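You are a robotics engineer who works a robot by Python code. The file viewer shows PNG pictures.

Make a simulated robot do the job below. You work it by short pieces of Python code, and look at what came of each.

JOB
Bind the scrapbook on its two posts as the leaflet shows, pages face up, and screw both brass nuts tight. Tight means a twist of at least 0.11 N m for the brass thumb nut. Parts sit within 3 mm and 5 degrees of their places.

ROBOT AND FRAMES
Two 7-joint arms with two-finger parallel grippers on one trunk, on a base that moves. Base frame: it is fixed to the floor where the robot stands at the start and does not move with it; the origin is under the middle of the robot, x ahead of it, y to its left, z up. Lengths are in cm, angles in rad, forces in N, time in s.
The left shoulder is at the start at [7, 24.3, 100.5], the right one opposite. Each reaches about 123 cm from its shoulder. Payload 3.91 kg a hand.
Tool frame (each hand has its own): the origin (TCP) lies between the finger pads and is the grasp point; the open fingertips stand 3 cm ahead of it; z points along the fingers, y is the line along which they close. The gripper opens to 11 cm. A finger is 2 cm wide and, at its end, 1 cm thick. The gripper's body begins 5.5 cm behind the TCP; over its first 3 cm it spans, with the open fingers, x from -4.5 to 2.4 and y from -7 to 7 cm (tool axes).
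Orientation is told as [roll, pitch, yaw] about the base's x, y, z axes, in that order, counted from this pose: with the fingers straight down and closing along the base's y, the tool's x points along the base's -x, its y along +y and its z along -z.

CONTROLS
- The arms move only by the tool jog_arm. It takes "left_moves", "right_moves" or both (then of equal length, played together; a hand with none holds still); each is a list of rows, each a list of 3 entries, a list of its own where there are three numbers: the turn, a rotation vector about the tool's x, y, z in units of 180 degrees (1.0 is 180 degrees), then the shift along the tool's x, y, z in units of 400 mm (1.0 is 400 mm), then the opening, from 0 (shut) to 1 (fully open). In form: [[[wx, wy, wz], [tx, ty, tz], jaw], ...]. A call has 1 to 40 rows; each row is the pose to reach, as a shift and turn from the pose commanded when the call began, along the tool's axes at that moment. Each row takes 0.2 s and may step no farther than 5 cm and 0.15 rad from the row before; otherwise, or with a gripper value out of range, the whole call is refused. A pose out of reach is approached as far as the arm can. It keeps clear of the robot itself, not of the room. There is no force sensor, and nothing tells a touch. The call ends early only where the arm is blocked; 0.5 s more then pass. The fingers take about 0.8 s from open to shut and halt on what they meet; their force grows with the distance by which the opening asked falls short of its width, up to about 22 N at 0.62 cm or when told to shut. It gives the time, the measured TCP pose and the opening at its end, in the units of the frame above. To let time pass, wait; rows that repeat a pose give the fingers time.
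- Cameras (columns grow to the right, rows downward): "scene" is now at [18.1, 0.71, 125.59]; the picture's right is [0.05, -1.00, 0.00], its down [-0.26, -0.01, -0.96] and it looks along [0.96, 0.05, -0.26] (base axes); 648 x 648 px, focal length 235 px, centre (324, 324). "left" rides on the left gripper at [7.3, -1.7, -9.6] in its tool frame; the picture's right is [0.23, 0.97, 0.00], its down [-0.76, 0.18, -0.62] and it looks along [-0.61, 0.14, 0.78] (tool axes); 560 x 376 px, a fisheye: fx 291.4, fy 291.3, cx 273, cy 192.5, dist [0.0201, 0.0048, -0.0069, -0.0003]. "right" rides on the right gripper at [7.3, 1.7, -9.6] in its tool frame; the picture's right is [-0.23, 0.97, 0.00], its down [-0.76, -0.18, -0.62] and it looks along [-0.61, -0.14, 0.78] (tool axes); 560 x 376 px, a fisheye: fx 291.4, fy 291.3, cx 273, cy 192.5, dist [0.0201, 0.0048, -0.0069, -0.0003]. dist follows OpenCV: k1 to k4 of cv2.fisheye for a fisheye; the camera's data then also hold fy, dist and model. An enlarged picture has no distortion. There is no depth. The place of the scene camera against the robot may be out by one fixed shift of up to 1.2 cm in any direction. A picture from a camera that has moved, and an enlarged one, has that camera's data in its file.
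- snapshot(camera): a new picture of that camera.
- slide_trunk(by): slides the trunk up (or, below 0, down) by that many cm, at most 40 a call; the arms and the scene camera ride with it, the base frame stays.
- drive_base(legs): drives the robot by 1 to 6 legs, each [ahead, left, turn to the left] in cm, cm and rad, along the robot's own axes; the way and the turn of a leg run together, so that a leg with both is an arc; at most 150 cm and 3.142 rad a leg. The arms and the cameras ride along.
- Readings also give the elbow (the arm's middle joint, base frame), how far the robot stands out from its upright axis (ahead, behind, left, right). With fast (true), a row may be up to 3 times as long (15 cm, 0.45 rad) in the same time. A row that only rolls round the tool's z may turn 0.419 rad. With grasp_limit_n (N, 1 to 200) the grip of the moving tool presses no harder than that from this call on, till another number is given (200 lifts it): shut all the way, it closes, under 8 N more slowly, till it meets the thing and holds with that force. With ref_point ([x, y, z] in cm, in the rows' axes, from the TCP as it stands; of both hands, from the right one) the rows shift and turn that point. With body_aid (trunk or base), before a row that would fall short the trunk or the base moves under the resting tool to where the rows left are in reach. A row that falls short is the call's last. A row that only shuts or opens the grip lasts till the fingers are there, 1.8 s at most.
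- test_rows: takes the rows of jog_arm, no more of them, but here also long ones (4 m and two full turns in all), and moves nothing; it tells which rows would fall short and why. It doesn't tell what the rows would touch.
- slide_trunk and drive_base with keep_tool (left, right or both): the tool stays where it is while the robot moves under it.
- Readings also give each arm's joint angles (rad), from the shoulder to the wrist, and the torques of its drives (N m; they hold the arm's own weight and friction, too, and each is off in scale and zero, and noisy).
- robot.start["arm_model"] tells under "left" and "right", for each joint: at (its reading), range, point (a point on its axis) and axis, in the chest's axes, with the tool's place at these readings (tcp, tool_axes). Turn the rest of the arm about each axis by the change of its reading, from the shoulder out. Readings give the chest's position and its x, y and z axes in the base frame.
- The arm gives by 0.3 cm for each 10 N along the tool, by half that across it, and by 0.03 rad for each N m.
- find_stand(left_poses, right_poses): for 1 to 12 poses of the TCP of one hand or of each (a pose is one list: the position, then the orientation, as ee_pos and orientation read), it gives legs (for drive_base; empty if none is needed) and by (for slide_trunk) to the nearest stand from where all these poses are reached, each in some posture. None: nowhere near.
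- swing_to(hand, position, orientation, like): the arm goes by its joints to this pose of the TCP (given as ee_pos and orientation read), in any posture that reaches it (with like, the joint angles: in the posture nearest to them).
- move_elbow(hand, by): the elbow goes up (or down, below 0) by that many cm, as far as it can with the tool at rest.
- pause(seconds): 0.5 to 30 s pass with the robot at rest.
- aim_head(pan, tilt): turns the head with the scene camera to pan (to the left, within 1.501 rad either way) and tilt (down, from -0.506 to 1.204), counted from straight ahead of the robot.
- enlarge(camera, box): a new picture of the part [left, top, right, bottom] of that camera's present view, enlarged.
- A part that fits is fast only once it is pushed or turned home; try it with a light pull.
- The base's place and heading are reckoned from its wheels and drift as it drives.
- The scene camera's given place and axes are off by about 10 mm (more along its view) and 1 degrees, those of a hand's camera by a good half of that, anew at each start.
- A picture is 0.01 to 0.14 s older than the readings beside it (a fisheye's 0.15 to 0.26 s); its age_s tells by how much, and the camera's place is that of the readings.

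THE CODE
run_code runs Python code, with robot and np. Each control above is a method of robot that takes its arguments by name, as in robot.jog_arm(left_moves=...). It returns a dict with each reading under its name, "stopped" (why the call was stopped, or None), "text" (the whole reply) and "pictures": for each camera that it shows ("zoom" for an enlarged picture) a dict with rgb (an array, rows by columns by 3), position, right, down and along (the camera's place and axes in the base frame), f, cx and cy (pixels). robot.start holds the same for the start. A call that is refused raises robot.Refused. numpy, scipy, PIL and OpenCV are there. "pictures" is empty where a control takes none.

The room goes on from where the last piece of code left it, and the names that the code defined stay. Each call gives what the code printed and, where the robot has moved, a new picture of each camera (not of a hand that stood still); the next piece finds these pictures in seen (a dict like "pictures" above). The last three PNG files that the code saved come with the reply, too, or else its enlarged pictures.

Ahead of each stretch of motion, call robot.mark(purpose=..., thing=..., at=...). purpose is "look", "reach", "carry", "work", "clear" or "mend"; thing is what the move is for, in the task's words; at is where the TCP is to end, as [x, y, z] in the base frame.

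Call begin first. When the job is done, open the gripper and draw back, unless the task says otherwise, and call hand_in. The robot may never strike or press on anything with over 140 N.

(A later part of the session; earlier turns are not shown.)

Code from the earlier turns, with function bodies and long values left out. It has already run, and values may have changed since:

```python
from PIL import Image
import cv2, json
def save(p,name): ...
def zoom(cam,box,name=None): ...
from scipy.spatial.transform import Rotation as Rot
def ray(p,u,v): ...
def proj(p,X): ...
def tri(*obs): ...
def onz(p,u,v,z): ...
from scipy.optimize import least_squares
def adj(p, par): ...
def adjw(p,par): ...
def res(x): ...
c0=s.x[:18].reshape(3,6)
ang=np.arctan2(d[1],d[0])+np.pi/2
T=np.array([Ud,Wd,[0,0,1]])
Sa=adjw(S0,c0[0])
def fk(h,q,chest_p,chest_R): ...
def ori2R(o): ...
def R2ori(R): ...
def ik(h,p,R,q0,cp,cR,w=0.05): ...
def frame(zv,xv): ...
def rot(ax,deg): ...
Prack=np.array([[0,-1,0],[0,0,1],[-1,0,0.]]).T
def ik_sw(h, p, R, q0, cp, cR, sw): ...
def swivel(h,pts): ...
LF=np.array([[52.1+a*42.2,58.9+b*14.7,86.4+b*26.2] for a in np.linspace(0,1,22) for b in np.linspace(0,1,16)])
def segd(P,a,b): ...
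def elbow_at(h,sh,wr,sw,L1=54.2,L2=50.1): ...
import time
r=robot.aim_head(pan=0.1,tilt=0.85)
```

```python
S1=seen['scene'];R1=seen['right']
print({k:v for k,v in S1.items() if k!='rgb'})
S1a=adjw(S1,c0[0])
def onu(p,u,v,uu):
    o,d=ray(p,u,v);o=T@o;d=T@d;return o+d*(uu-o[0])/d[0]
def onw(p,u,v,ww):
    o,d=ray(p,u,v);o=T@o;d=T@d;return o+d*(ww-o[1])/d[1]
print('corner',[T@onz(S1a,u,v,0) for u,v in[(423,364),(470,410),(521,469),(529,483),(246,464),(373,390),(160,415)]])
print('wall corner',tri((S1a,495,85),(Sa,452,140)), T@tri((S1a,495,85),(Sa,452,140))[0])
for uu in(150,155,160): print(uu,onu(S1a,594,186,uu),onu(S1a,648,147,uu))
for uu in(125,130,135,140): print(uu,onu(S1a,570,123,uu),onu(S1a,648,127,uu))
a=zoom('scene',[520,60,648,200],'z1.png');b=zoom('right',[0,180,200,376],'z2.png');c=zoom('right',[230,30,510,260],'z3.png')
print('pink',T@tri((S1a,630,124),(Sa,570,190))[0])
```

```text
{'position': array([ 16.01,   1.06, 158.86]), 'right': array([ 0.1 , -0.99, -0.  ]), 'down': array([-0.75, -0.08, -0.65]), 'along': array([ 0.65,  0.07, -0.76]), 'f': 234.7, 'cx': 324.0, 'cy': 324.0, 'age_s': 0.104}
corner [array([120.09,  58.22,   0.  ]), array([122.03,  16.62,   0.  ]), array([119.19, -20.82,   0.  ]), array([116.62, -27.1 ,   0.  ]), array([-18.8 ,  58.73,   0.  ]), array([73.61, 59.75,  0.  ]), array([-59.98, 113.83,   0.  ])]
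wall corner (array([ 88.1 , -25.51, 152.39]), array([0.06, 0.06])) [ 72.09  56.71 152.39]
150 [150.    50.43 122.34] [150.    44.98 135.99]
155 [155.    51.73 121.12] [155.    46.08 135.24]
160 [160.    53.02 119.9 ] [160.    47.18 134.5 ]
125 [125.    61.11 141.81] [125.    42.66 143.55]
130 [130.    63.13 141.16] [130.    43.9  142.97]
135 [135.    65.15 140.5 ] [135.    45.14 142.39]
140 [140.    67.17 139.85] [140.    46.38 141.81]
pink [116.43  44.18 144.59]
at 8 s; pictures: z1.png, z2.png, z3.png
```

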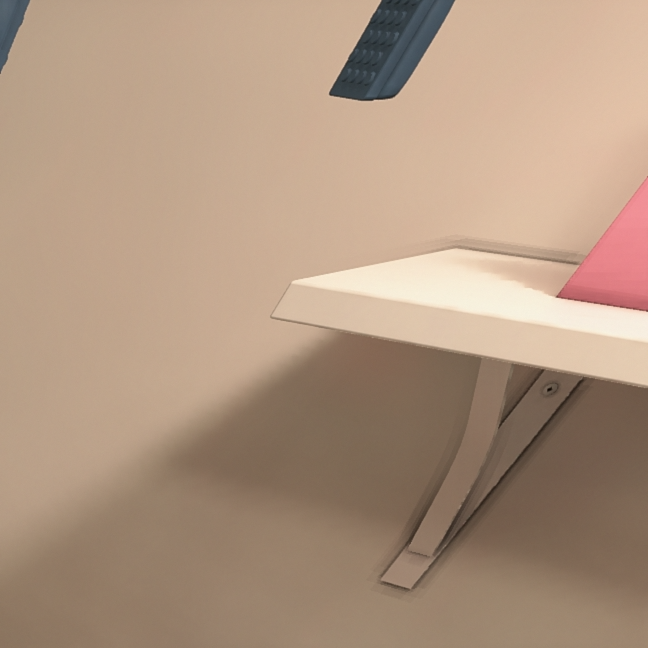

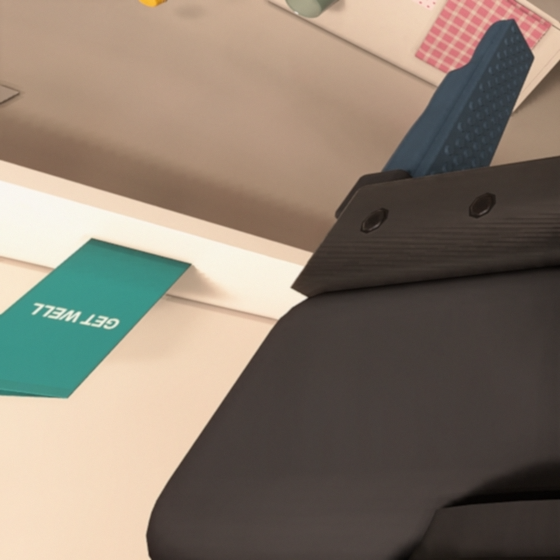

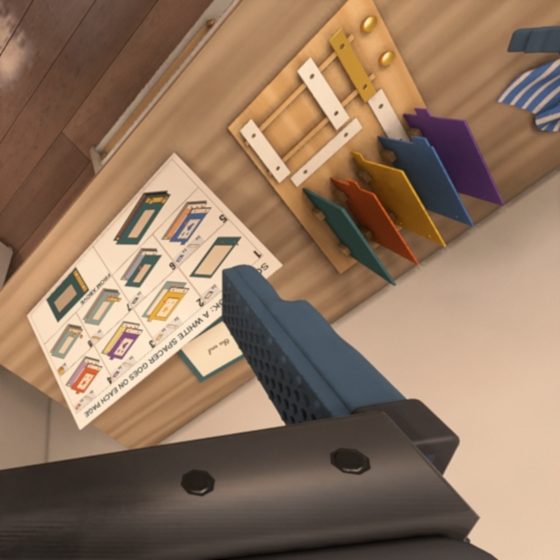

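```python
aa=adjw(a,c0[0])
for uu in(152,156,160):
    B=onu(aa,457,248,uu);F=T@onz(aa,293,281,B[2]);F2=T@onz(aa,648,338,B[2]);Rr=T@onz(adjw(b,c0[2]),0,182,B[2]);Rb=T@onz(adjw(b,c0[2]),0,258,B[2]);print(uu,B,F,F2,Rr,Rb)
print(r['text'][:10])
def chestT(u,w,turn,z=140.4):
    a=np.radians(turn);x=np.array([np.sin(a),np.cos(a),0]);y=np.array([-np.cos(a),np.sin(a),0])
    return np.array([u,w,z])+1.0*x,np.array([x,y,[0,0,1]]).T
cpt,cRt2=chestT(52,15,12)
al=12;a_=np.radians(al);Rrack=frame([0,np.cos(a_),-np.sin(a_)],[0,0,1]);Rfin=rot([0,0,1],-8.5)@rot([0,1,0],-22)@Prack.T@Rrack
qs=np.array(r['right_joint angles'])
print('start',fk('right',qs,cpt,cRt2)[0],fk('right',qs,cpt,cRt2)[2][3])
Q={}
for n,p,R,q0 in[('pre',[31.8,70,102],Rrack,[1,0.5,-1,2,-0.3,-1.5,-1]),('rack',[31.8,79.5,96],Rrack,[1,0.5,-1,2,-0.3,-1.5,-1]),('rackP',[24,79.5,96],Rrack,[1,0.5,-1,2,-0.3,-1.5,-1]),('rackG',[40.4,79.5,98],Rrack,[1,0.5,-1,2,-0.3,-1.5,-1]),('up',[34,79.5,120],Rrack,[1,0.5,-1,2,-0.3,-1.5,-1]),('over',[78,98,116],Rfin,[1,.8,-1.4,1.2,-0.5,1.2,0]),('fin',[78,99,93],Rfin,[1,.8,-1.4,1.2,-0.5,1.2,0])]:
    for sw in(-0.7,-0.3,0.1):
        q,e=ik_sw('right',np.array(p,float),R,np.array(q0,float),cpt,cRt2,sw);pts=fk('right',q,cpt,cRt2)[2];Q[n,sw]=q;print(n,sw,q,round(e,2),pts[3],'clr %.1f'%segd(LF,pts[3],pts[5]))
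def simswing(qa,qb,n=9):
    for t in np.linspace(0,1,n):
        p,R,pts=fk('right',qa+(qb-qa)*t,cpt,cRt2);print('  ',p,'z',R[:,2],'x',R[:,0],'elb',pts[3],'clr %.1f %.1f'%(segd(LF,pts[3],pts[5]),segd(LF,pts[5],p+17*R[:,2])))
print('start->pre');simswing(qs,Q['pre',-0.3])
print('up->over');simswing(Q['up',-0.3],Q['over',0.1])
```

```text
152 [152.    62.62 142.21] [126.27  61.64 142.21] [126.54  42.08 142.21] [126.6    8.39 142.21] [149.67   6.58 142.21]
156 [156.    63.98 141.8 ] [129.56  62.98 141.8 ] [129.83  42.87 141.8 ] [127.77   7.93 141.8 ] [151.23   6.09 141.8 ]
160 [160.    65.34 141.38] [132.85  64.31 141.38] [133.13  43.65 141.38] [128.95   7.46 141.38] [152.79   5.59 141.38]
clock: 7.8
start [ 91.09  76.14 158.82] [121.97  43.97 154.76]
pre -0.7 [ 0.71  0.01 -1.65  1.9  -0.65 -1.67 -1.74] 0.0 [81.44 52.08 99.53] clr 12.4
pre -0.3 [ 1.01 -0.05 -1.9   1.9  -0.37 -1.84 -1.44] 0.0 [ 80.3   62.52 111.45] clr 9.1
pre 0.1 [ 1.3  -0.19 -2.12  1.9  -0.05 -1.91 -1.1 ] 0.0 [ 74.75  68.73 124.97] clr 11.9
rack -0.7 [ 0.69  0.   -1.58  1.68 -0.65 -1.45 -1.67] 0.0 [80.99 51.66 99.12] clr 8.0
rack -0.3 [ 0.97 -0.04 -1.85  1.68 -0.4  -1.61 -1.41] 0.0 [ 80.9   61.31 109.71] clr 6.7
rack 0.1 [ 1.23 -0.15 -2.11  1.68 -0.12 -1.69 -1.11] 0.0 [ 76.37  67.7  121.71] clr 7.0
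rackP -0.7 [ 0.71 -0.14 -1.62  1.53 -0.63 -1.48 -1.64] 0.0 [ 73.44  53.08 100.36] clr 8.8
rackP -0.3 [ 0.97 -0.19 -1.87  1.53 -0.36 -1.61 -1.39] 0.0 [ 72.96  61.72 110.38] clr 7.4
rackP 0.1 [ 1.22 -0.3  -2.11  1.53 -0.06 -1.67 -1.11] 0.0 [ 68.66  66.98 121.74] clr 8.2
rackG -0.7 [ 0.67  0.16 -1.51  1.84 -0.64 -1.41 -1.73] 0.0 [88.97 49.26 98.67] clr 7.8
rackG -0.3 [ 0.98  0.13 -1.81  1.84 -0.43 -1.58 -1.45] 0.0 [ 89.81  59.82 109.94] clr 7.0
rackG 0.1 [ 1.26  0.01 -2.09  1.84 -0.18 -1.68 -1.14] 0.0 [ 85.49  67.4  122.72] clr 7.0
up -0.7 [ 0.85 -0.03 -1.38  1.97 -0.44 -1.66 -1.98] 0.0 [ 80.57  58.35 105.78] clr 10.0
up -0.3 [ 1.17 -0.01 -1.61  1.97 -0.19 -1.77 -1.65] 0.0 [ 83.56  66.48 119.63] clr 10.0
up 0.1 [ 1.48 -0.06 -1.85  1.97  0.09 -1.79 -1.3 ] 0.0 [ 81.78  70.63 135.32] clr 18.0
over -0.7 [ 0.91  0.48 -0.76  1.33 -1.11  1.45  0.41] 0.0 [107.93  51.92 112.81] clr 9.3
over -0.3 [ 1.14  0.61 -1.2   1.33 -0.77  1.24  0.25] 0.0 [113.81  52.73 122.78] clr 14.8
over 0.1 [ 1.43  0.64 -1.69  1.33 -0.37  1.11  0.02] 0.0 [115.45  54.77 134.08] clr 19.2
fin -0.7 [ 0.79  0.37 -0.81  1.01 -1.17  1.45  0.05] 0.0 [101.91  51.14 106.53] clr 5.3
fin -0.3 [ 0.96  0.47 -1.23  1.01 -0.8   1.28 -0.06] 0.0 [106.68  53.44 113.42] clr 8.0
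fin 0.1 [ 1.17  0.49 -1.68  1.01 -0.4   1.17 -0.24] 0.0 [108.32  56.87 121.23] clr 8.8
start->pre
   [ 91.09  76.14 158.82] z [ 0.    0.02 -1.  ] x [-0.21 -0.98 -0.02] elb [121.97  43.97 154.76] clr 56.1 29.4
   [ 76.08  82.82 149.35] z [-0.38  0.04 -0.93] x [-0.18 -0.98  0.03] elb [118.57  50.22 151.35] clr 47.3 23.2
   [ 61.67  85.94 142.  ] z [-0.71  0.03 -0.7 ] x [-0.22 -0.96  0.17] elb [114.58  55.65 146.83] clr 38.4 21.8
   [ 49.59  87.23 136.37] z [-0.92  0.09 -0.39] x [-0.25 -0.89  0.39] elb [110.    60.04 141.42] clr 30.0 26.9
   [ 40.66  87.79 131.09] z [-0.96  0.26 -0.1 ] x [-0.26 -0.73  0.63] elb [104.89  63.21 135.4 ] clr 21.3 22.4
   [ 34.92  87.43 124.75] z [-0.86  0.51  0.07] x [-0.22 -0.49  0.84] elb [ 99.28  65.05 129.08] clr 11.5 11.5
   [ 31.92  85.02 116.96] z [-0.64  0.77  0.08] x [-0.15 -0.22  0.96] elb [ 93.26  65.51 122.78] clr 5.6 9.2
   [ 31.08  79.34 108.72] z [-0.34  0.94 -0.05] x [-0.07  0.02  1.  ] elb [ 86.9   64.64 116.8 ] clr 9.3 17.0
   [ 31.8  70.  102. ] z [ 0.    0.98 -0.21] x [0.   0.21 0.98] elb [ 80.3   62.52 111.45] clr 9.1 20.3
up->over
   [ 34.   79.5 120. ] z [-0.    0.98 -0.21] x [-0.    0.21  0.98] elb [ 83.56  66.48 119.63] clr 10.0 20.0
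   [ 34.2   86.38 118.95] z [-0.2   0.97 -0.15] x [0.16 0.18 0.97] elb [ 88.04  66.34 121.18] clr 10.9 17.3
   [ 35.77  92.14 118.  ] z [-0.39  0.91 -0.11] x [0.29 0.24 0.93] elb [ 92.44  65.81 122.88] clr 8.0 11.6
   [ 38.84  96.64 117.06] z [-0.57  0.81 -0.1 ] x [0.36 0.36 0.86] elb [ 96.72  64.91 124.69] clr 8.6 10.2
   [ 43.53  99.79 116.15] z [-0.72  0.68 -0.13] x [0.37 0.54 0.76] elb [100.86  63.62 126.57] clr 10.0 14.6
   [ 49.88 101.54 115.37] z [-0.84  0.51 -0.18] x [0.31 0.72 0.62] elb [104.83  61.95 128.49] clr 11.5 19.2
   [ 57.86 101.84 114.92] z [-0.91  0.33 -0.25] x [0.2  0.88 0.44] elb [108.6  59.9 130.4] clr 13.1 23.1
   [ 67.31 100.65 115.05] z [-0.94  0.13 -0.32] x [0.07 0.98 0.2 ] elb [112.15  57.51 132.28] clr 15.2 26.0
   [ 78.  98. 116.] z [-0.93 -0.07 -0.37] x [-0.05  1.   -0.08] elb [115.45  54.77 134.08] clr 19.2 23.4
at 8 s; pictures: none, as the robot has not moved
```

```python
print('left swivel now',swivel('left',fk('left',r['left_joint angles'],np.array(r['chest position']),np.array(r['chest axes']).T)[2]))
def caps(pts):
    f=(pts[4]-pts[5]);f/=np.linalg.norm(f);ua=pts[2]-pts[1];ua/=np.linalg.norm(ua)
    return (pts[5],pts[5]+50*f),(pts[1],pts[1]+54*ua)
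def clr(pts,P=LF):
    (a,b),(c,d)=caps(pts);return min(segd(P,a,b),segd(P,c,d)-0.7)
import itertools
t0=time.time()
for (ru,rw,turn) in[(34,19,12),(40,17,12),(46,15,12),(40,20,25),(34,14,0)]:
    cpt,cRt2=chestT(ru,rw,turn);print('stand',ru,rw,turn)
    for n,p,R,q0,sws in[('Y',[31.8,79.5,96],Rrack,[1,0.1,-1.6,2,-0.3,-1.5,-1.5],(-1.4,-1.1,-0.8,-0.4,0,0.4,0.8)),('G',[40.4,79.5,97],Rrack,[1,0.1,-1.6,2,-0.3,-1.5,-1.5],(-1.4,-1.1,-0.8,-0.4,0,0.4,0.8)),('fin',[78,100,93],Rfin,[1,.8,-1.4,1.2,-0.5,1.2,0],(-0.4,0,0.4,0.8,1.1,1.4))]:
        o=n+': '
        for sw in sws:
            q,e=ik_sw('right',np.array(p,float),R,np.array(q0,float),cpt,cRt2,sw);pts=fk('right',q,cpt,cRt2)[2];o+='%.1f:%.1f%s  '%(sw,clr(pts),'x' if e>0.1 else '')
        print('  ',o,'q4 %.2f'%q[3])
print(time.time()-t0)
```

```text
left swivel now -0.06281892458827508
stand 34 19 12
   Y: -1.4:15.4  -1.1:11.7  -0.8:8.8  -0.4:6.3  0.0:5.1  0.4:5.2  0.8:11.5   q4 1.98
   G: -1.4:12.0  -1.1:10.3  -0.8:8.7  -0.4:7.3  0.0:6.4  0.4:6.2  0.8:6.9x   q4 2.08
   fin: -0.4:1.7  0.0:3.5  0.4:5.3  0.8:9.1  1.1:10.6x  1.4:10.5x   q4 0.85
stand 40 17 12
   Y: -1.4:14.4  -1.1:10.8  -0.8:8.1  -0.4:5.9  0.0:5.0  0.4:5.8  0.8:11.9   q4 1.88
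   G: -1.4:11.4  -1.1:9.6  -0.8:8.1  -0.4:6.7  0.0:6.1  0.4:6.2  0.8:7.8   q4 1.99
   fin: -0.4:4.1  0.0:5.8  0.4:7.0  0.8:9.8  1.1:10.9x  1.4:10.8x   q4 0.88
stand 46 15 12
   Y: -1.4:13.7  -1.1:10.3  -0.8:7.8  -0.4:5.8  0.0:5.4  0.4:6.7  0.8:12.3   q4 1.77
   G: -1.4:10.9  -1.1:9.1  -0.8:7.6  -0.4:6.4  0.0:6.0  0.4:6.4  0.8:8.5   q4 1.90
   fin: -0.4:6.3  0.0:7.8  0.4:8.5  0.8:10.4  1.1:11.3x  1.4:11.2x   q4 0.88
stand 40 20 25
   Y: -1.4:15.0  -1.1:11.5  -0.8:8.9  -0.4:6.8  0.0:6.1  0.4:7.1  0.8:9.3x   q4 1.85
   G: -1.4:11.6  -1.1:9.9  -0.8:8.5  -0.4:7.2  0.0:6.7  0.4:6.9  0.8:8.6   q4 1.95
   fin: -0.4:2.3  0.0:3.9  0.4:5.0  0.8:7.9  1.1:9.1x  1.4:9.0x   q4 0.76
stand 34 14 0
   Y: -1.4:15.6  -1.1:11.9  -0.8:9.0  -0.4:6.4  0.0:5.1  0.4:5.2  0.8:11.0x   q4 2.00
   G: -1.4:12.0  -1.1:10.4  -0.8:8.9  -0.4:7.4  0.0:6.6  0.4:6.2  0.8:6.8x   q4 2.08
   fin: -0.4:1.2  0.0:3.1  0.4:5.0  0.8:8.9  1.1:10.7x  1.4:10.5x   q4 0.83
10.059321641921997
at 8 s; pictures: none, as the robot has not moved
```

```python
tgt=T.T@np.array([46,15,0]);th=ang-np.radians(12)-0.001
d=tgt[:2]-np.array([0.33,-0.28]);c_,s_=np.cos(-th/2),np.sin(-th/2)
leg=np.array([c_*d[0]-s_*d[1],s_*d[0]+c_*d[1]])/np.sinc(th/2/np.pi);print(tgt,leg,th)
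robot.mark(purpose='reach',thing='scrapbook parts on the table',at=list(T.T@np.array([27.6,91.9,107.8])))
r=robot.drive_base(legs=[[float(leg[0]),float(leg[1]),float(th)]]);print(r['text'])
print(T@np.r_[r['robot x, y, heading'][:2],0],T@np.array(r['left_ee_pos']),T@np.array(r['right_ee_pos']),T@np.array(r['right_elbow']))
```

```text
[ 39.   -28.63   0.  ] [ 32.29 -35.91] 0.41190784878254777
clock: 12.2
left_ee_pos: [89.71, 31.71, 107.66]
left_orientation: [-0.001, 0.005, 0.415]
left_grip_width: 11.03
left_joint angles: [1.225, 1.047, -1.388, 1.927, -1.777, 1.515, -2.272]
left_joint torques: [27.34, 2.95, 25.51, -3.64, 0.02, -0.29, 0.47]
left_elbow: [42.26, 49.57, 130.83]
right_ee_pos: [111.44, -23.3, 157.26]
right_orientation: [-0.001, 0.005, 0.416]
right_grip_width: 10.98
right_joint angles: [1.915, 0.846, -1.304, 1.785, -1.213, 2.016, -2.091]
right_joint torques: [40.68, -6.04, 16.43, -5.49, -0.09, 0.06, -0.37]
right_elbow: [102.2, -67.87, 153.93]
trunk travel left (down, up): [-84.8, 9.2]
robot x, y, heading: [37.53, -27.8, 0.417]
stands out: [77.6, 27.0, 78.2, 71.5]
chest position: [38.78, -27.19, 140.24]
chest axes: [[0.9151, 0.403, -0.0097], [-0.4031, 0.9152, -0.0003], [0.0087, 0.0042, 1.0]]
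head pan, tilt: [0.101, 0.85]
[44.47 14.29  0.  ] [ 26.53  91.38 107.66] [ 83.89  76.96 157.26] [114.72  43.47 153.93]
at 12 s; pictures: scene, right, left
```

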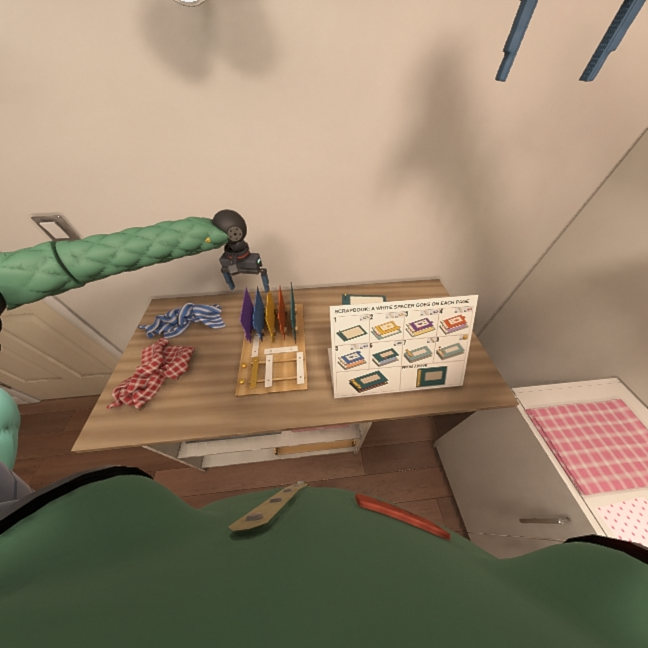

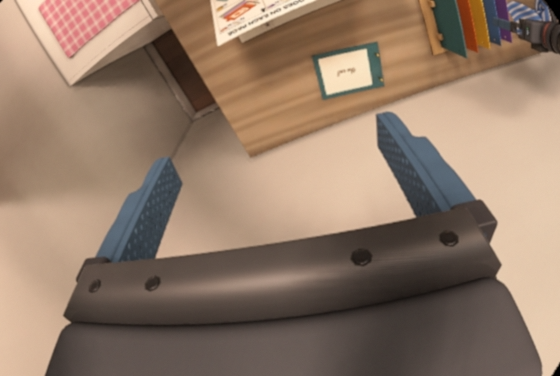

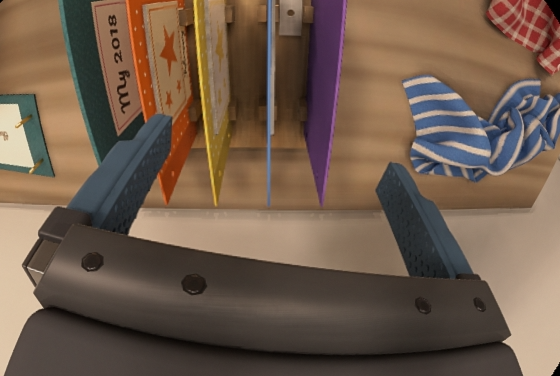

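```python
A_s1=zoom('scene',[222,290,330,398],'z1.png')
A_r1=zoom('right',[302,20,396,114],'z2.png')
A_l1=zoom('left',[0,85,94,179],'z3.png')
A_S=seen['scene'];A_R=seen['right'];A_L=seen['left']
```

```text
at 12 s; pictures: z1.png, z2.png, z3.png
```

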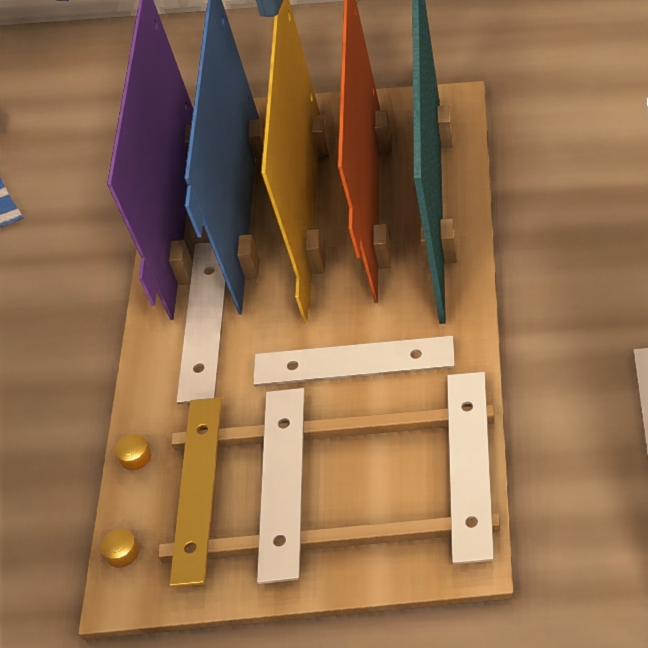

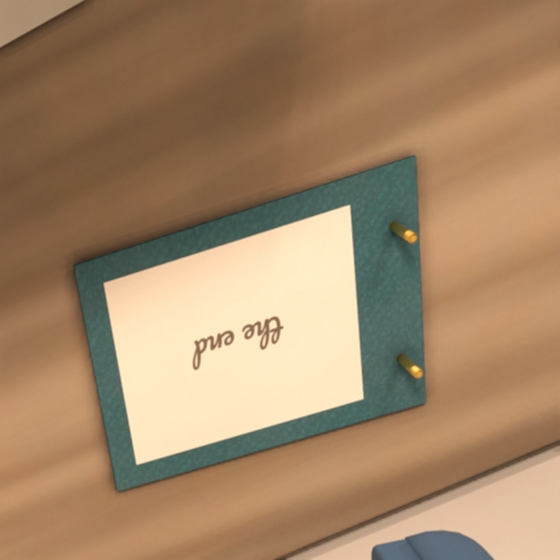

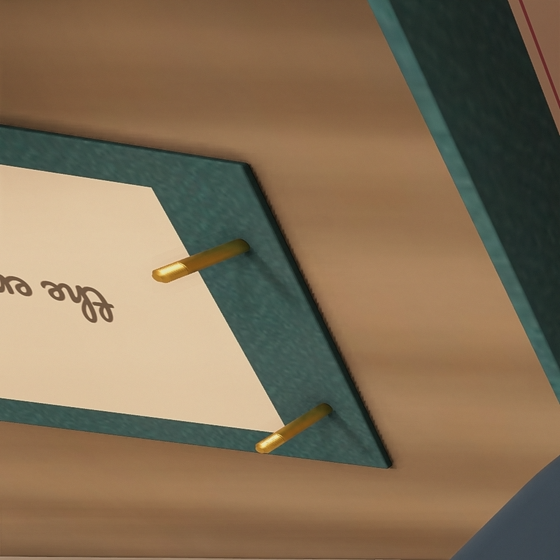

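```python
A_s2=zoom('scene',[275,255,395,375],'z1.png')
A_r2=zoom('right',[410,0,520,110],'z2.png')
A_l2=zoom('left',[130,0,360,230],'z3.png')
```

```text
at 12 s; pictures: z1.png, z2.png, z3.png
```

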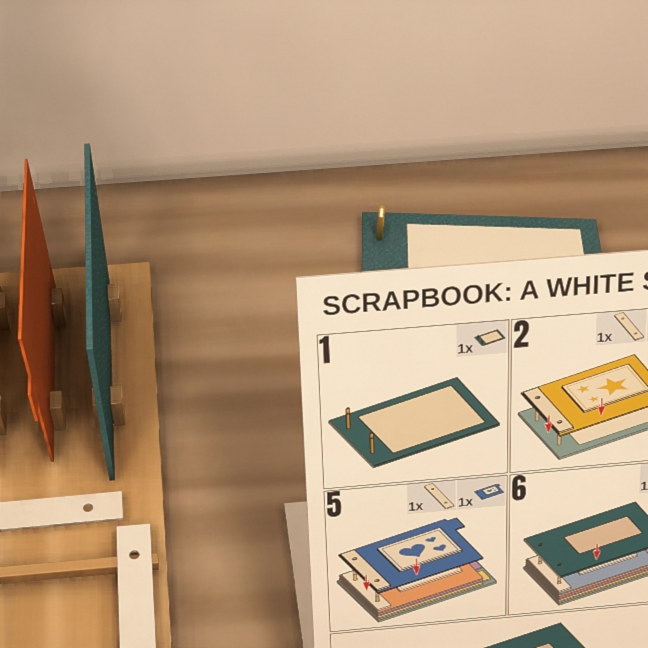

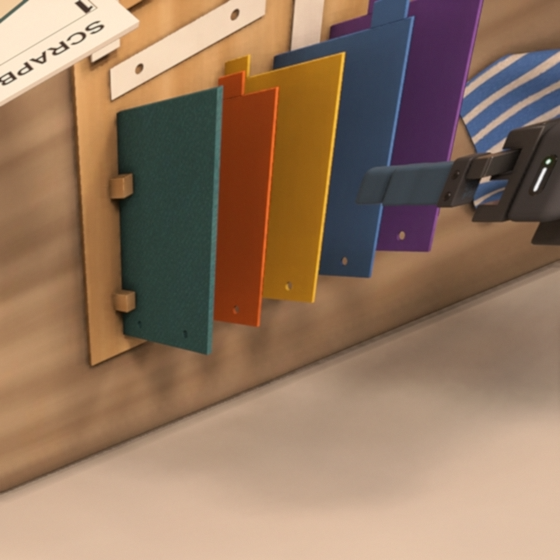

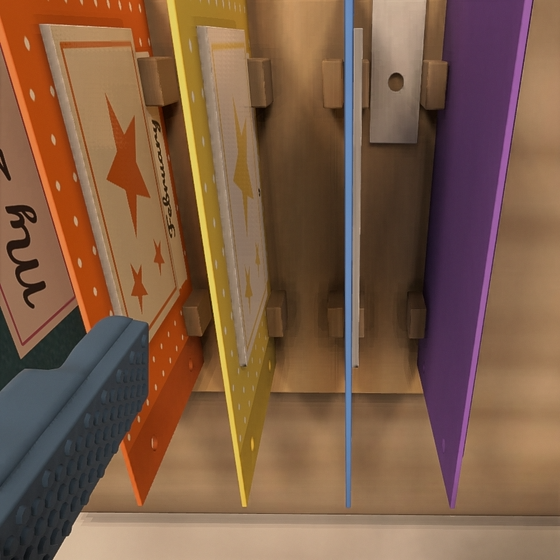

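```python
def orth(M):
    U_,_,V_=np.linalg.svd(M);return U_@V_
POSES={}
def reg(p,cam,parent,pid):
    q=dict(p)
    for k in('right','down','along','position'): q[k]=T@np.array(p[k],float)
    A=orth(np.array([q['right'],q['down'],q['along']]).T);q['right'],q['down'],q['along']=A.T
    q['M']=orth(T@np.array([parent['right'],parent['down'],parent['along']]).T);q['cam']=cam;q['pid']=(cam,pid);POSES.setdefault((cam,pid),np.zeros(6));return q
CAL={'scene':np.zeros(6),'left':np.zeros(6),'right':np.zeros(6)}
def cor(p,cal=None,pp=None):
    par=(cal or CAL)[p['cam']]+(pp or POSES).get(p['pid'],0)
    M=p['M'];R=M@Rot.from_rotvec(par[:3]).as_matrix()@M.T;q=dict(p)
    for k in('right','down','along'): q[k]=R@p[k]
    q['position']=p['position']+M@par[3:];return q
OBS=[]  # (name,pic,u,v,sigma)
def add(p,sig=1.5,**kw):
    for n,(u,v) in kw.items(): OBS.append((n,p,u,v,sig))
PTS={};CONS=[]
def BA(verbose=True,show=None):
    names=sorted({o[0] for o in OBS});pids=sorted({o[1]['pid'] for o in OBS},key=str);cams=['scene','left','right']
    for n in names:
        if n not in PTS:
            ob=[(cor(o[1]),o[2],o[3]) for o in OBS if o[0]==n]
            PTS[n]=tri(*ob)[0] if len({o[0]['pid'] for o in ob})>1 else onz(*ob[0],88)
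    groups={}
    for o in OBS: groups.setdefault(id(o[1]),[]).append(o)
    idx={n:i for i,n in enumerate(names)};npz=len(pids)
    G=[(g[0][1],np.array([idx[o[0]] for o in g]),np.array([[o[2],o[3]] for o in g]),np.array([o[4] for o in g])) for g in groups.values()]
    X0=np.array([PTS[n] for n in names])
    def unpack(x): return dict(zip(cams,x[:18].reshape(3,6))),dict(zip(pids,x[18:18+6*npz].reshape(-1,6))),x[18+6*npz:].reshape(-1,3)
    def f(x):
        cal,pp,X=unpack(x);r=[]
        for p,ii,uv,sg in G: r.append(((proj(cor(p,cal,pp),X[ii])-uv)/sg[:,None]).ravel())
        r+=[cal['scene'][:3]/0.012,cal['scene'][3:]/1.0]
        for c in cams[1:]: r+=[cal[c][:3]/0.007,cal[c][3:]/0.4]
        for k in pids: r+=[pp[k][:3]/0.0012,pp[k][3:]/0.04]
        P=dict(zip(names,X));r.append(np.array([c(P) for c in CONS]));r.append((X-X0).ravel()/30)
        return np.concatenate(r)
    x0=np.r_[np.concatenate([CAL[c] for c in cams]),np.concatenate([POSES[k] for k in pids]),X0.ravel()]
    s=least_squares(f,x0,loss='soft_l1',f_scale=2,x_scale='jac',max_nfev=25);cal,pp,X=unpack(s.x);CAL.update(cal);POSES.update(pp);PTS.update(zip(names,X))
    C=np.linalg.inv(s.jac.T@s.jac);sd=np.sqrt(np.diag(C))
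    if verbose:
        print('cost',s.cost,'n',len(s.fun)-len(x0))
        for i,c in enumerate(cams): print(c,CAL[c][:3]*57.3,CAL[c][3:],'sd',sd[6*i:6*i+3]*57.3,sd[6*i+3:6*i+6])
        for n in names:
            if show is None or any(n.startswith(t) for t in show): print(n,PTS[n],sd[18+6*npz+3*idx[n]:][:3])
        for o in OBS:
            e=proj(cor(o[1]),PTS[o[0]])[0]-o[2:4]
            if np.linalg.norm(e)>2.7*o[4]: print('  outlier',o[0],o[1]['pid'],e)
def samez(a,b,s=0.02): CONS.append(lambda P:(P[a][2]-P[b][2])/s)
def vert(a,b,s=0.02):
    CONS.append(lambda P:(P[a][0]-P[b][0])/s);CONS.append(lambda P:(P[a][1]-P[b][1])/s)
s1=reg(A_s1,'scene',A_S,'A');s2=reg(A_s2,'scene',A_S,'A');r1=reg(A_r1,'right',A_R,'A');r2=reg(A_r2,'right',A_R,'A');l1=reg(A_l1,'left',A_L,'A');l2=reg(A_l2,'left',A_L,'A')
add(s1,w1n=(279,540),w1f=(283,423),w2n=(471,521),w2f=(467,406),brn=(190,547),brf=(202,429),w3l=(292,365),w3r=(416,354),w4n=(198,368),w4f=(209,270),trNL=(80,633),trNR=(513,594),trFR=(484,81),pPn=(110,183),pYn=(263,172),pOn=(340,165),pGn=(416,178))
add(l2,w4f=(396,82),pOf=(139,506),pYf=(245,506),pBf=(348,508),pPf=(452,508))
add(r2,pGf=(209,353),pOf=(258,325),pYf=(313,302),pBf=(371,277),pPf=(430,251),pGn=(221,86),pOn=(276,88),pYn=(343,53),w3r=(139,68),w3l=(234,14),trFR=(91,365),lfTL=(139,23))
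add(s2,pGf=(87,144),pOf=(26,159),lfTL=(297,277),poFb=(380,238),poFt=(382,207),cvFL=(362,212),cvFR=(597,219),lbFL=(407,224),lbFR=(581,229))
add(r1,cvNL=(415,156),cvFL=(425,404),cvNR=(75,265),cvFR=(118,490),lbNL=(350,205),lbFL=(363,399),lbNR=(104,283),lbFR=(136,464),poNt=(411,237),poFt=(417,372),poNb=(396,228),poFb=(402,359))
add(l1,cvNL=(246,164),cvFL=(389,467),lbNL=(152,187),lbFL=(286,432),poNt=(156,276),poNb=(242,246),poFt=(259,449),poFb=(325,410))
for a_,b_ in[('w1n','w1f'),('w1n','w2n'),('w2n','w2f'),('brn','brf'),('brn','w1n'),('w3l','w3r'),('w3l','w4n'),('w4n','w4f'),('trNL','trNR'),('trNL','trFR'),('pPn','pPf'),('pYn','pYf'),('pOn','pOf'),('pGn','pGf'),('pYf','pOf'),('pYf','pBf'),('pYf','pPf'),('cvNL','cvFL'),('cvNL','cvNR'),('cvNL','cvFR'),('lbNL','lbFL'),('lbNL','lbNR'),('lbNL','lbFR'),('lbNL','cvNL'),('poNb','cvNL'),('poFb','cvNL'),('poNt','poFt')]: samez(a_,b_,0.03)
vert('poNb','poNt');vert('poFb','poFt')
for a_,b_ in[('w1n','w1f'),('w2n','w2f'),('brn','brf'),('w4n','w4f'),('w3l','w3r')]:
    CONS.append(lambda P,a_=a_,b_=b_:(np.linalg.norm(P[a_]-P[b_])-np.linalg.norm(P['poNb']-P['poFb']))/0.02)
BA()
print(np.linalg.norm(PTS['poNb']-PTS['poFb']))
```

```text
cost 955.4492104356777 n 162
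scene [-0.22 -0.24  0.44] [-0.12  0.18  2.22] sd [0.47 0.41 0.5 ] [0.65 0.7  0.99]
left [-0.2  -0.12  0.07] [-0.21  0.07  0.12] sd [0.3  0.37 0.31] [0.39 0.35 0.38]
right [ 0.01 -0.13  0.2 ] [-0.19  0.07 -0.15] sd [0.29 0.29 0.28] [0.38 0.37 0.36]
brf [27.53 76.1  87.97] [0.61 1.17 1.6 ]
brn [27.5  68.54 87.97] [0.63 1.13 1.6 ]
cvFL [ 61.53 106.35  85.87] [0.42 0.54 0.63]
cvFR [ 80.51 103.24  85.89] [0.5  0.53 0.63]
cvNL [59.28 92.48 85.88] [0.41 0.44 0.63]
cvNR [78.25 89.66 85.88] [0.45 0.44 0.63]
lbFL [ 65.04 104.3   85.97] [0.43 0.52 0.63]
lbFR [ 78.95 102.09  85.97] [0.49 0.52 0.63]
lbNL [63.22 93.3  85.95] [0.41 0.45 0.63]
lbNR [77.06 91.25 85.96] [0.45 0.45 0.63]
lfTL [ 52.86  73.7  113.86] [0.39 0.35 0.58]
pBf [26.98 99.98 98.91] [0.42 0.53 0.57]
pGf [ 42.23  98.12 103.65] [0.53 0.59 0.77]
pGn [ 42.13  80.13 103.64] [0.54 0.44 0.77]
pOf [36.34 99.8  99.82] [0.54 0.64 0.75]
pOn [ 37.21  82.53 100.3 ] [0.5  0.46 0.86]
pPf [ 22.34 100.35  98.33] [0.48 0.61 0.68]
pPn [22.1  93.7  98.61] [ 2.89 18.79  0.75]
pYf [31.37 99.94 98.9 ] [0.4  0.51 0.57]
pYn [32.65 82.37 98.93] [0.51 0.47 0.57]
poFb [ 62.64 102.88  85.88] [0.42 0.5  0.63]
poFt [ 62.64 102.89  89.38] [0.42 0.5  0.6 ]
poNb [61.18 95.47 85.91] [0.41 0.45 0.63]
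poNt [61.18 95.45 89.39] [0.41 0.45 0.6 ]
trFR [ 44.84 100.7   87.8 ] [0.48 0.62 1.16]
trNL [22.32 64.26 88.13] [0.78 0.7  1.22]
trNR [44.54 63.86 88.12] [0.47 0.64 1.22]
w1f [32.11 76.   87.97] [0.54 1.15 1.6 ]
w1n [32.23 68.44 87.97] [0.56 1.11 1.6 ]
w2f [42.63 76.   87.96] [0.45 1.12 1.6 ]
w2n [42.53 68.45 87.97] [0.46 1.08 1.6 ]
w3l [33.26 78.16 90.14] [0.58 0.45 0.94]
w3r [40.81 77.99 90.19] [0.57 0.45 0.94]
w4f [25.15 87.27 88.75] [0.52 2.13 2.79]
w4n [27.23 80.01 88.79] [1.   1.98 2.79]
  outlier w2f ('scene', 'A') [ 0.5  -4.64]
  outlier w3l ('scene', 'A') [ 5.94 -0.03]
  outlier w3r ('scene', 'A') [14.8  -0.02]
  outlier w4n ('scene', 'A') [ 1.02 -6.32]
  outlier w4f ('scene', 'A') [-34.69  -2.43]
  outlier trFR ('scene', 'A') [ 0.51 15.36]
  outlier pPn ('scene', 'A') [-19.65 -98.75]
  outlier pYn ('scene', 'A') [-3.34 38.46]
  outlier pOn ('scene', 'A') [ 0.54 18.93]
  outlier pGn ('scene', 'A') [ 10.47 -10.72]
  outlier w4f ('left', 'A') [-0.75 47.63]
  outlier pOf ('left', 'A') [-18.46   9.57]
  outlier pGf ('right', 'A') [ 3.33 -3.37]
  outlier pOf ('right', 'A') [-0.51  4.81]
  outlier pGn ('right', 'A') [ 4.97 -3.51]
  outlier pOn ('right', 'A') [-7.43  3.09]
  outlier pYn ('right', 'A') [-16.66   1.19]
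  outlier trFR ('right', 'A') [-4.01 -1.82]
  outlier pGf ('scene', 'A') [ 5.68 -7.18]
  outlier pOf ('scene', 'A') [-13.6   13.09]
  outlier lfTL ('scene', 'A') [ 5.32 -0.82]
  outlier poFb ('scene', 'A') [-6.74 16.18]
  outlier poFt ('scene', 'A') [-6.34 14.8 ]
  outlier cvFL ('scene', 'A') [-9.17 13.79]
  outlier cvFR ('scene', 'A') [-5.92 13.29]
  outlier lbFL ('scene', 'A') [-7.07 14.59]
  outlier lbFR ('scene', 'A') [-4.84 13.98]
  outlier cvNL ('right', 'A') [ 3.12 -2.88]
  outlier poFt ('right', 'A') [-2.59  5.49]
  outlier poFb ('right', 'A') [-6.19  1.44]
  outlier poNt ('left', 'A') [6.56 1.33]
  outlier poFb ('left', 'A') [-3.87 -5.17]
7.55847798331077
at 12 s; pictures: none, as the robot has not moved
```

```python
def BA(verbose=True,show=None,iters=12):
    names=sorted({o[0] for o in OBS});pids=sorted({o[1]['pid'] for o in OBS},key=str);cams=['scene','left','right']
    for n in names:
        if n not in PTS:
            ob=[(cor(o[1]),o[2],o[3]) for o in OBS if o[0]==n]
            PTS[n]=tri(*ob)[0] if len({o[0]['pid'] for o in ob})>1 else onz(*ob[0],88)
    groups={}
    for o in OBS: groups.setdefault(id(o[1]),[]).append(o)
    idx={n:i for i,n in enumerate(names)};npz=len(pids);off=18+6*npz
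    G=[(g[0][1],np.array([idx[o[0]] for o in g]),np.array([[o[2],o[3]] for o in g]),np.array([o[4] for o in g])) for g in groups.values()]
    X0=np.array([PTS[n] for n in names])
    x=np.r_[np.concatenate([CAL[c] for c in cams]),np.concatenate([POSES[k] for k in pids]),X0.ravel()];N=len(x)
    sp=np.r_[[0.012]*3,[1.0]*3,([0.007]*3+[0.4]*3)*2,([0.0012]*3+[0.04]*3)*npz]
    for it in range(iters):
        X=x[off:].reshape(-1,3);H=np.zeros((N,N));g=np.zeros(N);cost=0
        for p,ii,uv,sg in G:
            ci=6*cams.index(p['cam']);pi=18+6*pids.index(p['pid']);par=x[ci:ci+6]+x[pi:pi+6]
            def F(par,Xi): return ((proj(cor(p,{p['cam']:par},{0:0}),Xi)-uv)/sg[:,None])
            r0=F(par,X[ii]);J=np.zeros((len(ii),2,N))
            for k in range(6):
                e=np.zeros(6);e[k]=1e-5;dd=(F(par+e,X[ii])-r0)/1e-5;J[:,:,ci+k]=dd;J[:,:,pi+k]=dd
            for k in range(3):
                e=np.zeros(3);e[k]=1e-5;dd=(F(par,X[ii]+e)-r0)/1e-5
                for j,i_ in enumerate(ii): J[j,:,off+3*i_+k]=dd[j]
            nr=np.linalg.norm(r0,axis=1);w=np.sqrt(np.minimum(1,2.5/np.maximum(nr,1e-9))) if it>3 else np.ones(len(ii))
            J=(J*w[:,None,None]).reshape(-1,N);r0=(r0*w[:,None]).ravel();H+=J.T@J;g+=J.T@r0;cost+=r0@r0
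        H[np.arange(off),np.arange(off)]+=1/sp**2;g[:off]+=x[:off]/sp**2;cost+=np.sum((x[:off]/sp)**2)
        H[np.arange(off,N),np.arange(off,N)]+=1/30**2
        class PD(dict):
            def __getitem__(s,k): s.used.add(k);return dict.__getitem__(s,k)
        P=PD(zip(names,X.copy()))
        for c in CONS:
            P.used=set();r0=c(P);j=np.zeros(N)
            for n in list(P.used):
                for k in range(3):
                    P[n][k]+=1e-5;j[off+3*idx[n]+k]=(c(P)-r0)/1e-5;P[n][k]-=1e-5
            nz=np.nonzero(j)[0];H[np.ix_(nz,nz)]+=np.outer(j[nz],j[nz]);g+=j*r0;cost+=r0*r0
        dx=-np.linalg.solve(H,g);x=x+dx
        if np.abs(dx).max()<1e-3 and it>5: break
    CAL.update(zip(cams,x[:18].reshape(3,6)));POSES.update(zip(pids,x[18:off].reshape(-1,6)));PTS.update(zip(names,x[off:].reshape(-1,3)))
    sd=np.sqrt(np.diag(np.linalg.inv(H)))
    if verbose:
        print('chi2',round(cost,1),'dof',2*len(OBS)+len(CONS)-3*len(names),'it',it)
        for i,c in enumerate(cams): print(c,CAL[c][:3]*57.3,CAL[c][3:],'sd',sd[6*i:6*i+3]*57.3,sd[6*i+3:6*i+6])
        for n in names:
            if show is None or any(n.startswith(t) for t in show): print(n,PTS[n],sd[off+3*idx[n]:][:3])
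        for o in OBS:
            e=proj(cor(o[1]),PTS[o[0]])[0]-o[2:4]
            if np.linalg.norm(e)>2.7*o[4]: print('  outlier',o[0],o[1]['pid'],e)
BA()
print(np.linalg.norm(PTS['poNb']-PTS['poFb']))
```

```text
chi2 46.6 dof 57 it 6
scene [-0.92 -1.02 -0.36] [-0.56  1.13  0.23] sd [0.28 0.3  0.26] [0.48 0.49 0.46]
left [0.52 0.02 0.18] [-0.33  0.08  0.2 ] sd [0.25 0.3  0.27] [0.35 0.33 0.36]
right [ 0.41  0.12 -0.01] [ 0.16  0.02 -0.31] sd [0.26 0.24 0.25] [0.35 0.35 0.34]
brf [25.93 73.39 87.73] [0.47 0.63 1.04]
brn [25.98 66.02 87.73] [0.48 0.61 1.04]
cvFL [ 60.53 105.42  86.29] [0.37 0.46 0.57]
cvFR [ 79.37 102.54  86.31] [0.42 0.47 0.57]
cvNL [58.48 91.89 86.31] [0.35 0.39 0.57]
cvNR [77.37 89.11 86.31] [0.4  0.4  0.57]
lbFL [ 64.03 103.47  86.32] [0.37 0.45 0.57]
lbFR [ 77.8  101.47  86.32] [0.42 0.46 0.57]
lbNL [62.4  92.71 86.32] [0.36 0.4  0.57]
lbNR [76.17 90.71 86.32] [0.4  0.4  0.57]
lfTL [ 51.45  73.3  112.46] [0.32 0.3  0.41]
pBf [26.91 98.78 99.81] [0.39 0.41 0.46]
pGf [ 39.65  99.02 100.55] [0.35 0.41 0.46]
pGn [ 39.69  80.03 100.55] [0.34 0.34 0.46]
pOf [35.32 98.79 99.8 ] [0.36 0.4  0.46]
pOn [35.45 82.04 99.8 ] [0.35 0.34 0.46]
pPf [22.72 98.73 99.8 ] [0.41 0.42 0.46]
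pPn [22.93 81.99 99.8 ] [0.4  0.38 0.46]
pYf [31.09 98.78 99.8 ] [0.37 0.4  0.46]
pYn [31.23 81.97 99.8 ] [0.36 0.35 0.46]
poFb [ 61.49 102.11  86.33] [0.36 0.43 0.57]
poFt [ 61.49 102.1   89.77] [0.36 0.43 0.54]
poNb [60.44 94.82 86.32] [0.35 0.4  0.57]
poNt [60.45 94.81 89.78] [0.35 0.4  0.54]
trFR [ 42.95 100.8   86.8 ] [0.38 0.47 0.62]
trNL [20.42 62.08 86.8 ] [0.46 0.39 0.62]
trNR [43.24 62.08 86.8 ] [0.36 0.37 0.62]
w1f [30.55 73.34 87.73] [0.43 0.62 1.04]
w1n [30.76 65.97 87.73] [0.44 0.6  1.04]
w2f [41.14 73.46 87.73] [0.36 0.62 1.04]
w2n [41.18 66.1  87.73] [0.37 0.6  1.04]
w3l [30.78 77.59 87.28] [0.38 0.36 0.55]
w3r [38.15 77.68 87.28] [0.36 0.36 0.55]
w4f [25.11 85.29 87.28] [0.4  0.37 0.55]
w4n [25.16 77.92 87.28] [0.41 0.36 0.55]
7.3684590291206575
at 12 s; pictures: none, as the robot has not moved
```

```python
for p,uv in[(l2,(80,514)),(l2,(555,514)),(r1,(285,557)),(r1,(558,446)),(s2,(150,180)),(s2,(640,146))]: print(onz(cor(p),*uv,86.0))
def pose(r,h): return T@np.array(r[h+'_ee_pos']),T@ori2R(r[h+'_orientation'])
def draw(p,X,name,col=(255,0,0),img=None):
    im=np.ascontiguousarray(p['rgb'].copy()) if img is None else img
    for u,v in proj(cor(p),X):
        if abs(u)<3000 and abs(v)<3000: cv2.drawMarker(im,(int(round(u)),int(round(v))),col,cv2.MARKER_CROSS,12,1)
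    if name: Image.fromarray(im).save(name)
    return im
pl,Rl=pose(r,'left');rA=r
tips=np.array([[x,y,zz] for x in(-1,1) for y in(-6.5,-5.5,5.5,6.5) for zz in(3,0)])
f1=reg(zoom('left',[100,95,200,195]),'left',A_L,'A');f2=reg(zoom('left',[350,145,450,245]),'left',A_L,'A')
draw(f1,pl+tips@Rl.T,'z1.png');draw(f2,pl+tips@Rl.T,'z2.png');
```

```text
[ 46.44 111.54  86.  ]
[ 11.77 110.98  86.  ]
[ 70.77 111.58  86.  ]
[ 53.49 111.66  86.  ]
[ 43.27 111.37  86.  ]
[ 85.61 111.44  86.  ]
at 12 s; pictures: z1.png, z2.png
```

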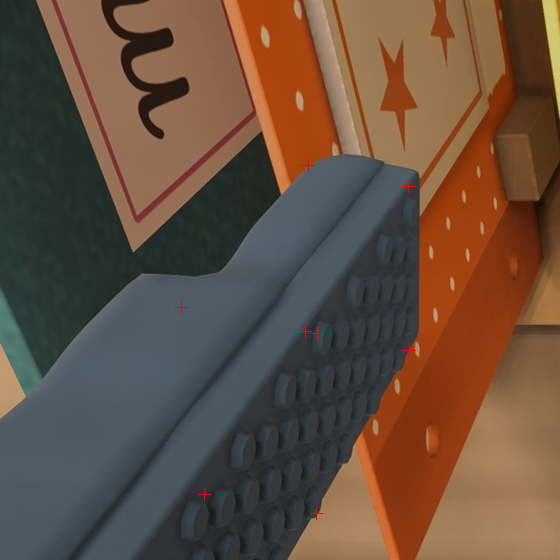

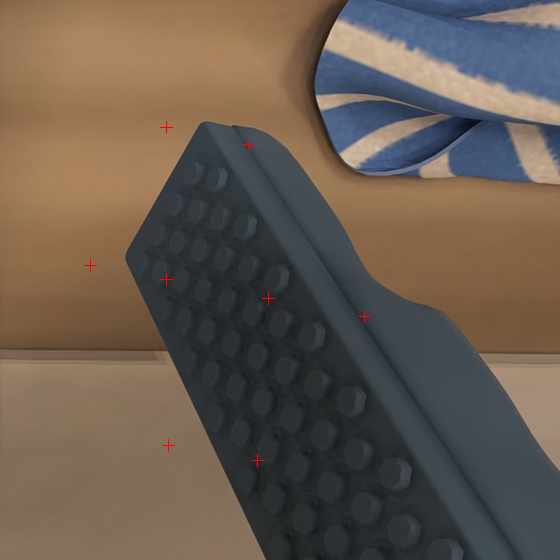

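```python
pr,Rr=pose(rA,'right')
f3=reg(zoom('right',[115,140,215,240]),'right',A_R,'A');f4=reg(zoom('right',[345,95,445,195]),'right',A_R,'A')
draw(f3,pr+tips@Rr.T,'z1.png');draw(f4,pr+tips@Rr.T,'z2.png');
```

```text
at 12 s; pictures: z1.png, z2.png
```

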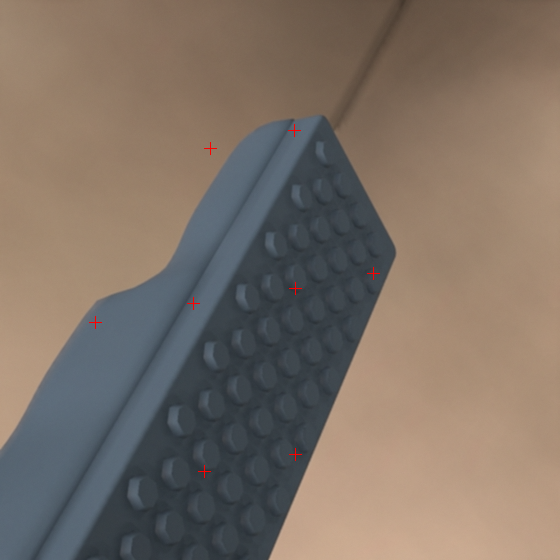

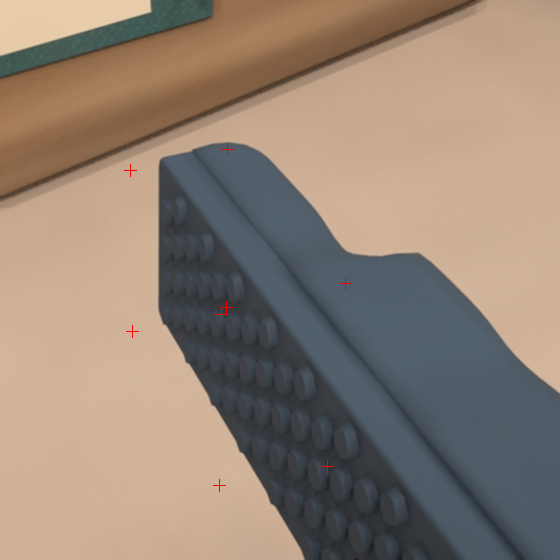

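```python
add(f1,sig=2,fLpm=(419,170),fLmm=(419,336));add(f2,sig=2,fLpp=(204,120),fLmp=(125,258))
add(f3,sig=2,fRpm=(324,113),fRmm=(397,253));add(f4,sig=2,fRpp=(160,158),fRmp=(160,319))
FT={}
for hh,(p_,R_) in[('L',(pl,Rl)),('R',(pr,Rr))]:
    for sx in'pm':
        for sy in'pm':
            n='f'+hh+sx+sy;sg=np.array([1 if sx=='p' else -1,1 if sy=='p' else -1,1]);PTS[n]=p_+R_@(sg*[1,5.55,3]);FT[n]=(p_,R_,sg)
def tc(P,n):
    p_,R_,sg=FT[n];return sg*(R_.T@(P[n]-p_))
for n in FT:
    for k in range(3):
        if n!='fLpp': CONS.append(lambda P,n=n,k=k:(tc(P,n)[k]-tc(P,'fLpp')[k])/0.015)
for k,(v,s_) in enumerate([(1,0.05),(5.56,0.06),(3,0.05)]): CONS.append(lambda P,k=k,v=v,s_=s_:(tc(P,'fLpp')[k]-v)/s_)
BA(show=['po','w1','pY','cvNL','tr']);print(tc(PTS,'fLpp'))
```

```text
chi2 54.5 dof 73 it 6
scene [-0.83 -1.07 -0.52] [-0.1   1.17  0.18] sd [0.26 0.24 0.18] [0.38 0.4  0.28]
left [ 0.5  -0.    0.04] [-0.58  0.16  0.43] sd [0.24 0.27 0.13] [0.09 0.08 0.14]
right [ 0.07  0.12 -0.15] [-0.14  0.13 -0.49] sd [0.13 0.12 0.1 ] [0.05 0.06 0.15]
cvNL [58.9  92.2  86.12] [0.1  0.16 0.25]
pYf [31.35 98.99 99.68] [0.07 0.16 0.2 ]
pYn [31.58 82.08 99.68] [0.09 0.15 0.2 ]
poFb [ 61.9  102.48  86.14] [0.11 0.18 0.25]
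poFt [ 61.91 102.47  89.6 ] [0.11 0.18 0.24]
poNb [60.86 95.15 86.13] [0.1  0.16 0.25]
poNt [60.87 95.13 89.6 ] [0.1  0.16 0.24]
trFR [ 43.29 101.11  86.6 ] [0.14 0.27 0.36]
trNL [20.8  62.11 86.6 ] [0.19 0.2  0.36]
trNR [43.69 62.19 86.6 ] [0.16 0.2  0.36]
w1f [30.91 73.48 87.48] [0.23 0.54 0.9 ]
w1n [31.15 66.08 87.48] [0.24 0.52 0.91]
[0.99 5.57 3.  ]
at 12 s; pictures: none, as the robot has not moved
```

```python
from scipy.spatial.transform import Slerp
STATE={'r':rA};JAW={'left':11.0,'right':11.0}
def cur(h): return pose(STATE['r'],h)
def plan(h,wps,v=3.6,wmax=0.13,blend=4.0,n=None,vend=0.35,start=None):
    # wps: (pos,R or None,jaw cm or None); returns samples [(p,R,jaw)]
    p0,R0=start or cur(h);P=[p0];Rs=[R0];J=[JAW[h]]
    for p,R,j in wps: P.append(np.array(p,float));Rs.append(Rs[-1] if R is None else R);J.append(J[-1] if j is None else j)
    P=np.array(P);rots=Rot.from_matrix(Rs);L=[max(np.linalg.norm(P[i+1]-P[i]),(rots[i].inv()*rots[i+1]).magnitude()*v/wmax,1e-3) for i in range(len(P)-1)]
    S=np.r_[0,np.cumsum(L)];M=600;s=np.linspace(0,S[-1],M)
    X=np.array([np.interp(s,S,P[:,k]) for k in range(3)]).T
    for i in range(1,len(P)-1):
        b=min(blend,0.5*L[i-1],0.5*L[i]);m=(s>S[i]-b)&(s<S[i]+b);t=((s[m]-S[i]+b)/(2*b))[:,None]
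        A=P[i]+(P[i-1]-P[i])*b/L[i-1];C=P[i]+(P[i+1]-P[i])*b/L[i];X[m]=(1-t)**2*A+2*t*(1-t)*P[i]+t*t*C
    acc=v/2.5;vv=np.minimum(v,np.minimum(np.sqrt(0.6**2+2*acc*s),np.sqrt(vend**2+2*0.6*acc*(S[-1]-s))))
    tt=np.r_[0,np.cumsum(np.diff(s)/(0.5*(vv[1:]+vv[:-1])))];N=n or max(2,int(np.ceil(tt[-1])))
    si=np.minimum(np.interp(np.linspace(0,tt[-1],N+1)[1:],tt,s),S[-1]);sl=Slerp(S,rots)
    return [(np.array([np.interp(x,s,X[:,k]) for k in range(3)]),sl(x).as_matrix(),float(np.interp(x,S,J))) for x in si]
def hold(smp,k,jaw=None):
    p,R,j=smp[-1];return smp+[(p,R,j if jaw is None else jaw)]*k
def torows(h,smp):
    p0,R0=cur(h)
    return [[(Rot.from_matrix(R0.T@R).as_rotvec()/np.pi).tolist(),(R0.T@(p-p0)/40).tolist(),float(np.clip(j/11.0,0,1))] for p,R,j in smp]
def chest(r): return T@np.array(r['chest position']),T@orth(np.array(r['chest axes']).T)
def report(r,hs=('left','right')):
    print('t',r['clock'],'stopped',r['stopped'],'chest z',r['chest position'][2])
    for h in hs:
        p,R=pose(r,h);pts=fk(h,r[h+'_joint angles'],*chest(r))[2]
        print(h,'p',p,'z',R[:,2].round(3),'x',R[:,0].round(3),'grip',r[h+'_grip_width'],'\n   q',np.array(r[h+'_joint angles']),'sw %.2f clr %.1f'%(swivel(h,pts),clr(pts)),'elb',pts[3],'tq',np.array(r[h+'_joint torques']))
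def run(left=None,right=None,test=False,**kw):
    n=max(len(left or []),len(right or []));a={}
    for h,s_ in(('left',left),('right',right)):
        if s_: a[h+'_moves']=torows(h,hold(s_,n-len(s_)))
    if test:
        r=robot.test_rows(**a);print(n,'rows:',r['text']);return r
    r=robot.jog_arm(**a,**kw);STATE['r']=r
    for h,s_ in(('left',left),('right',right)):
        if s_: JAW[h]=s_[-1][2];print(h,'err',pose(r,h)[0]-s_[-1][0],np.degrees(Rot.from_matrix(pose(r,h)[1]@s_[-1][1].T).as_rotvec()))
    if r['stopped']: print(r['text'])
    report(r,[h for h,s_ in(('left',left),('right',right)) if s_]);return r
def mark(purpose,thing,p): robot.mark(purpose=purpose,thing=thing,at=[float(x) for x in T.T@np.array(p,float)])
def down(d):  # fingers down, camera on the side opposite to d
    return frame([0,0,-1],[-d[0],-d[1],0])
c=(PTS['w1f']+PTS['w1n'])/2;Rw=down(PTS['w1f']-PTS['w1n'])
pre=np.r_[c[:2],94.5]
smp=plan('left',[([30.5,72.5,107.2],Rw,5.0),(pre,Rw,3.8)],blend=5)
print(len(smp));mark('reach','white spacer',np.r_[c[:2],90.2])
r=run(left=smp)
```

```text
12
left err [ 0.08 -0.33  0.21] [ 0.17  0.12 -0.13]
t 16.1 stopped None chest z 140.3
left p [31.11 69.46 94.71] z [-0.  0. -1.] x [ 0.03 -1.   -0.  ] grip 3.78 
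   q [ 0.97  1.07 -1.51  2.27 -2.1   1.41 -1.66] sw -0.03 clr 21.7 elb [-17.24  59.58 124.08] tq [19.56  7.51 19.22 -0.73  0.14 -0.43  0.27]
at 16 s; pictures: scene, left
```

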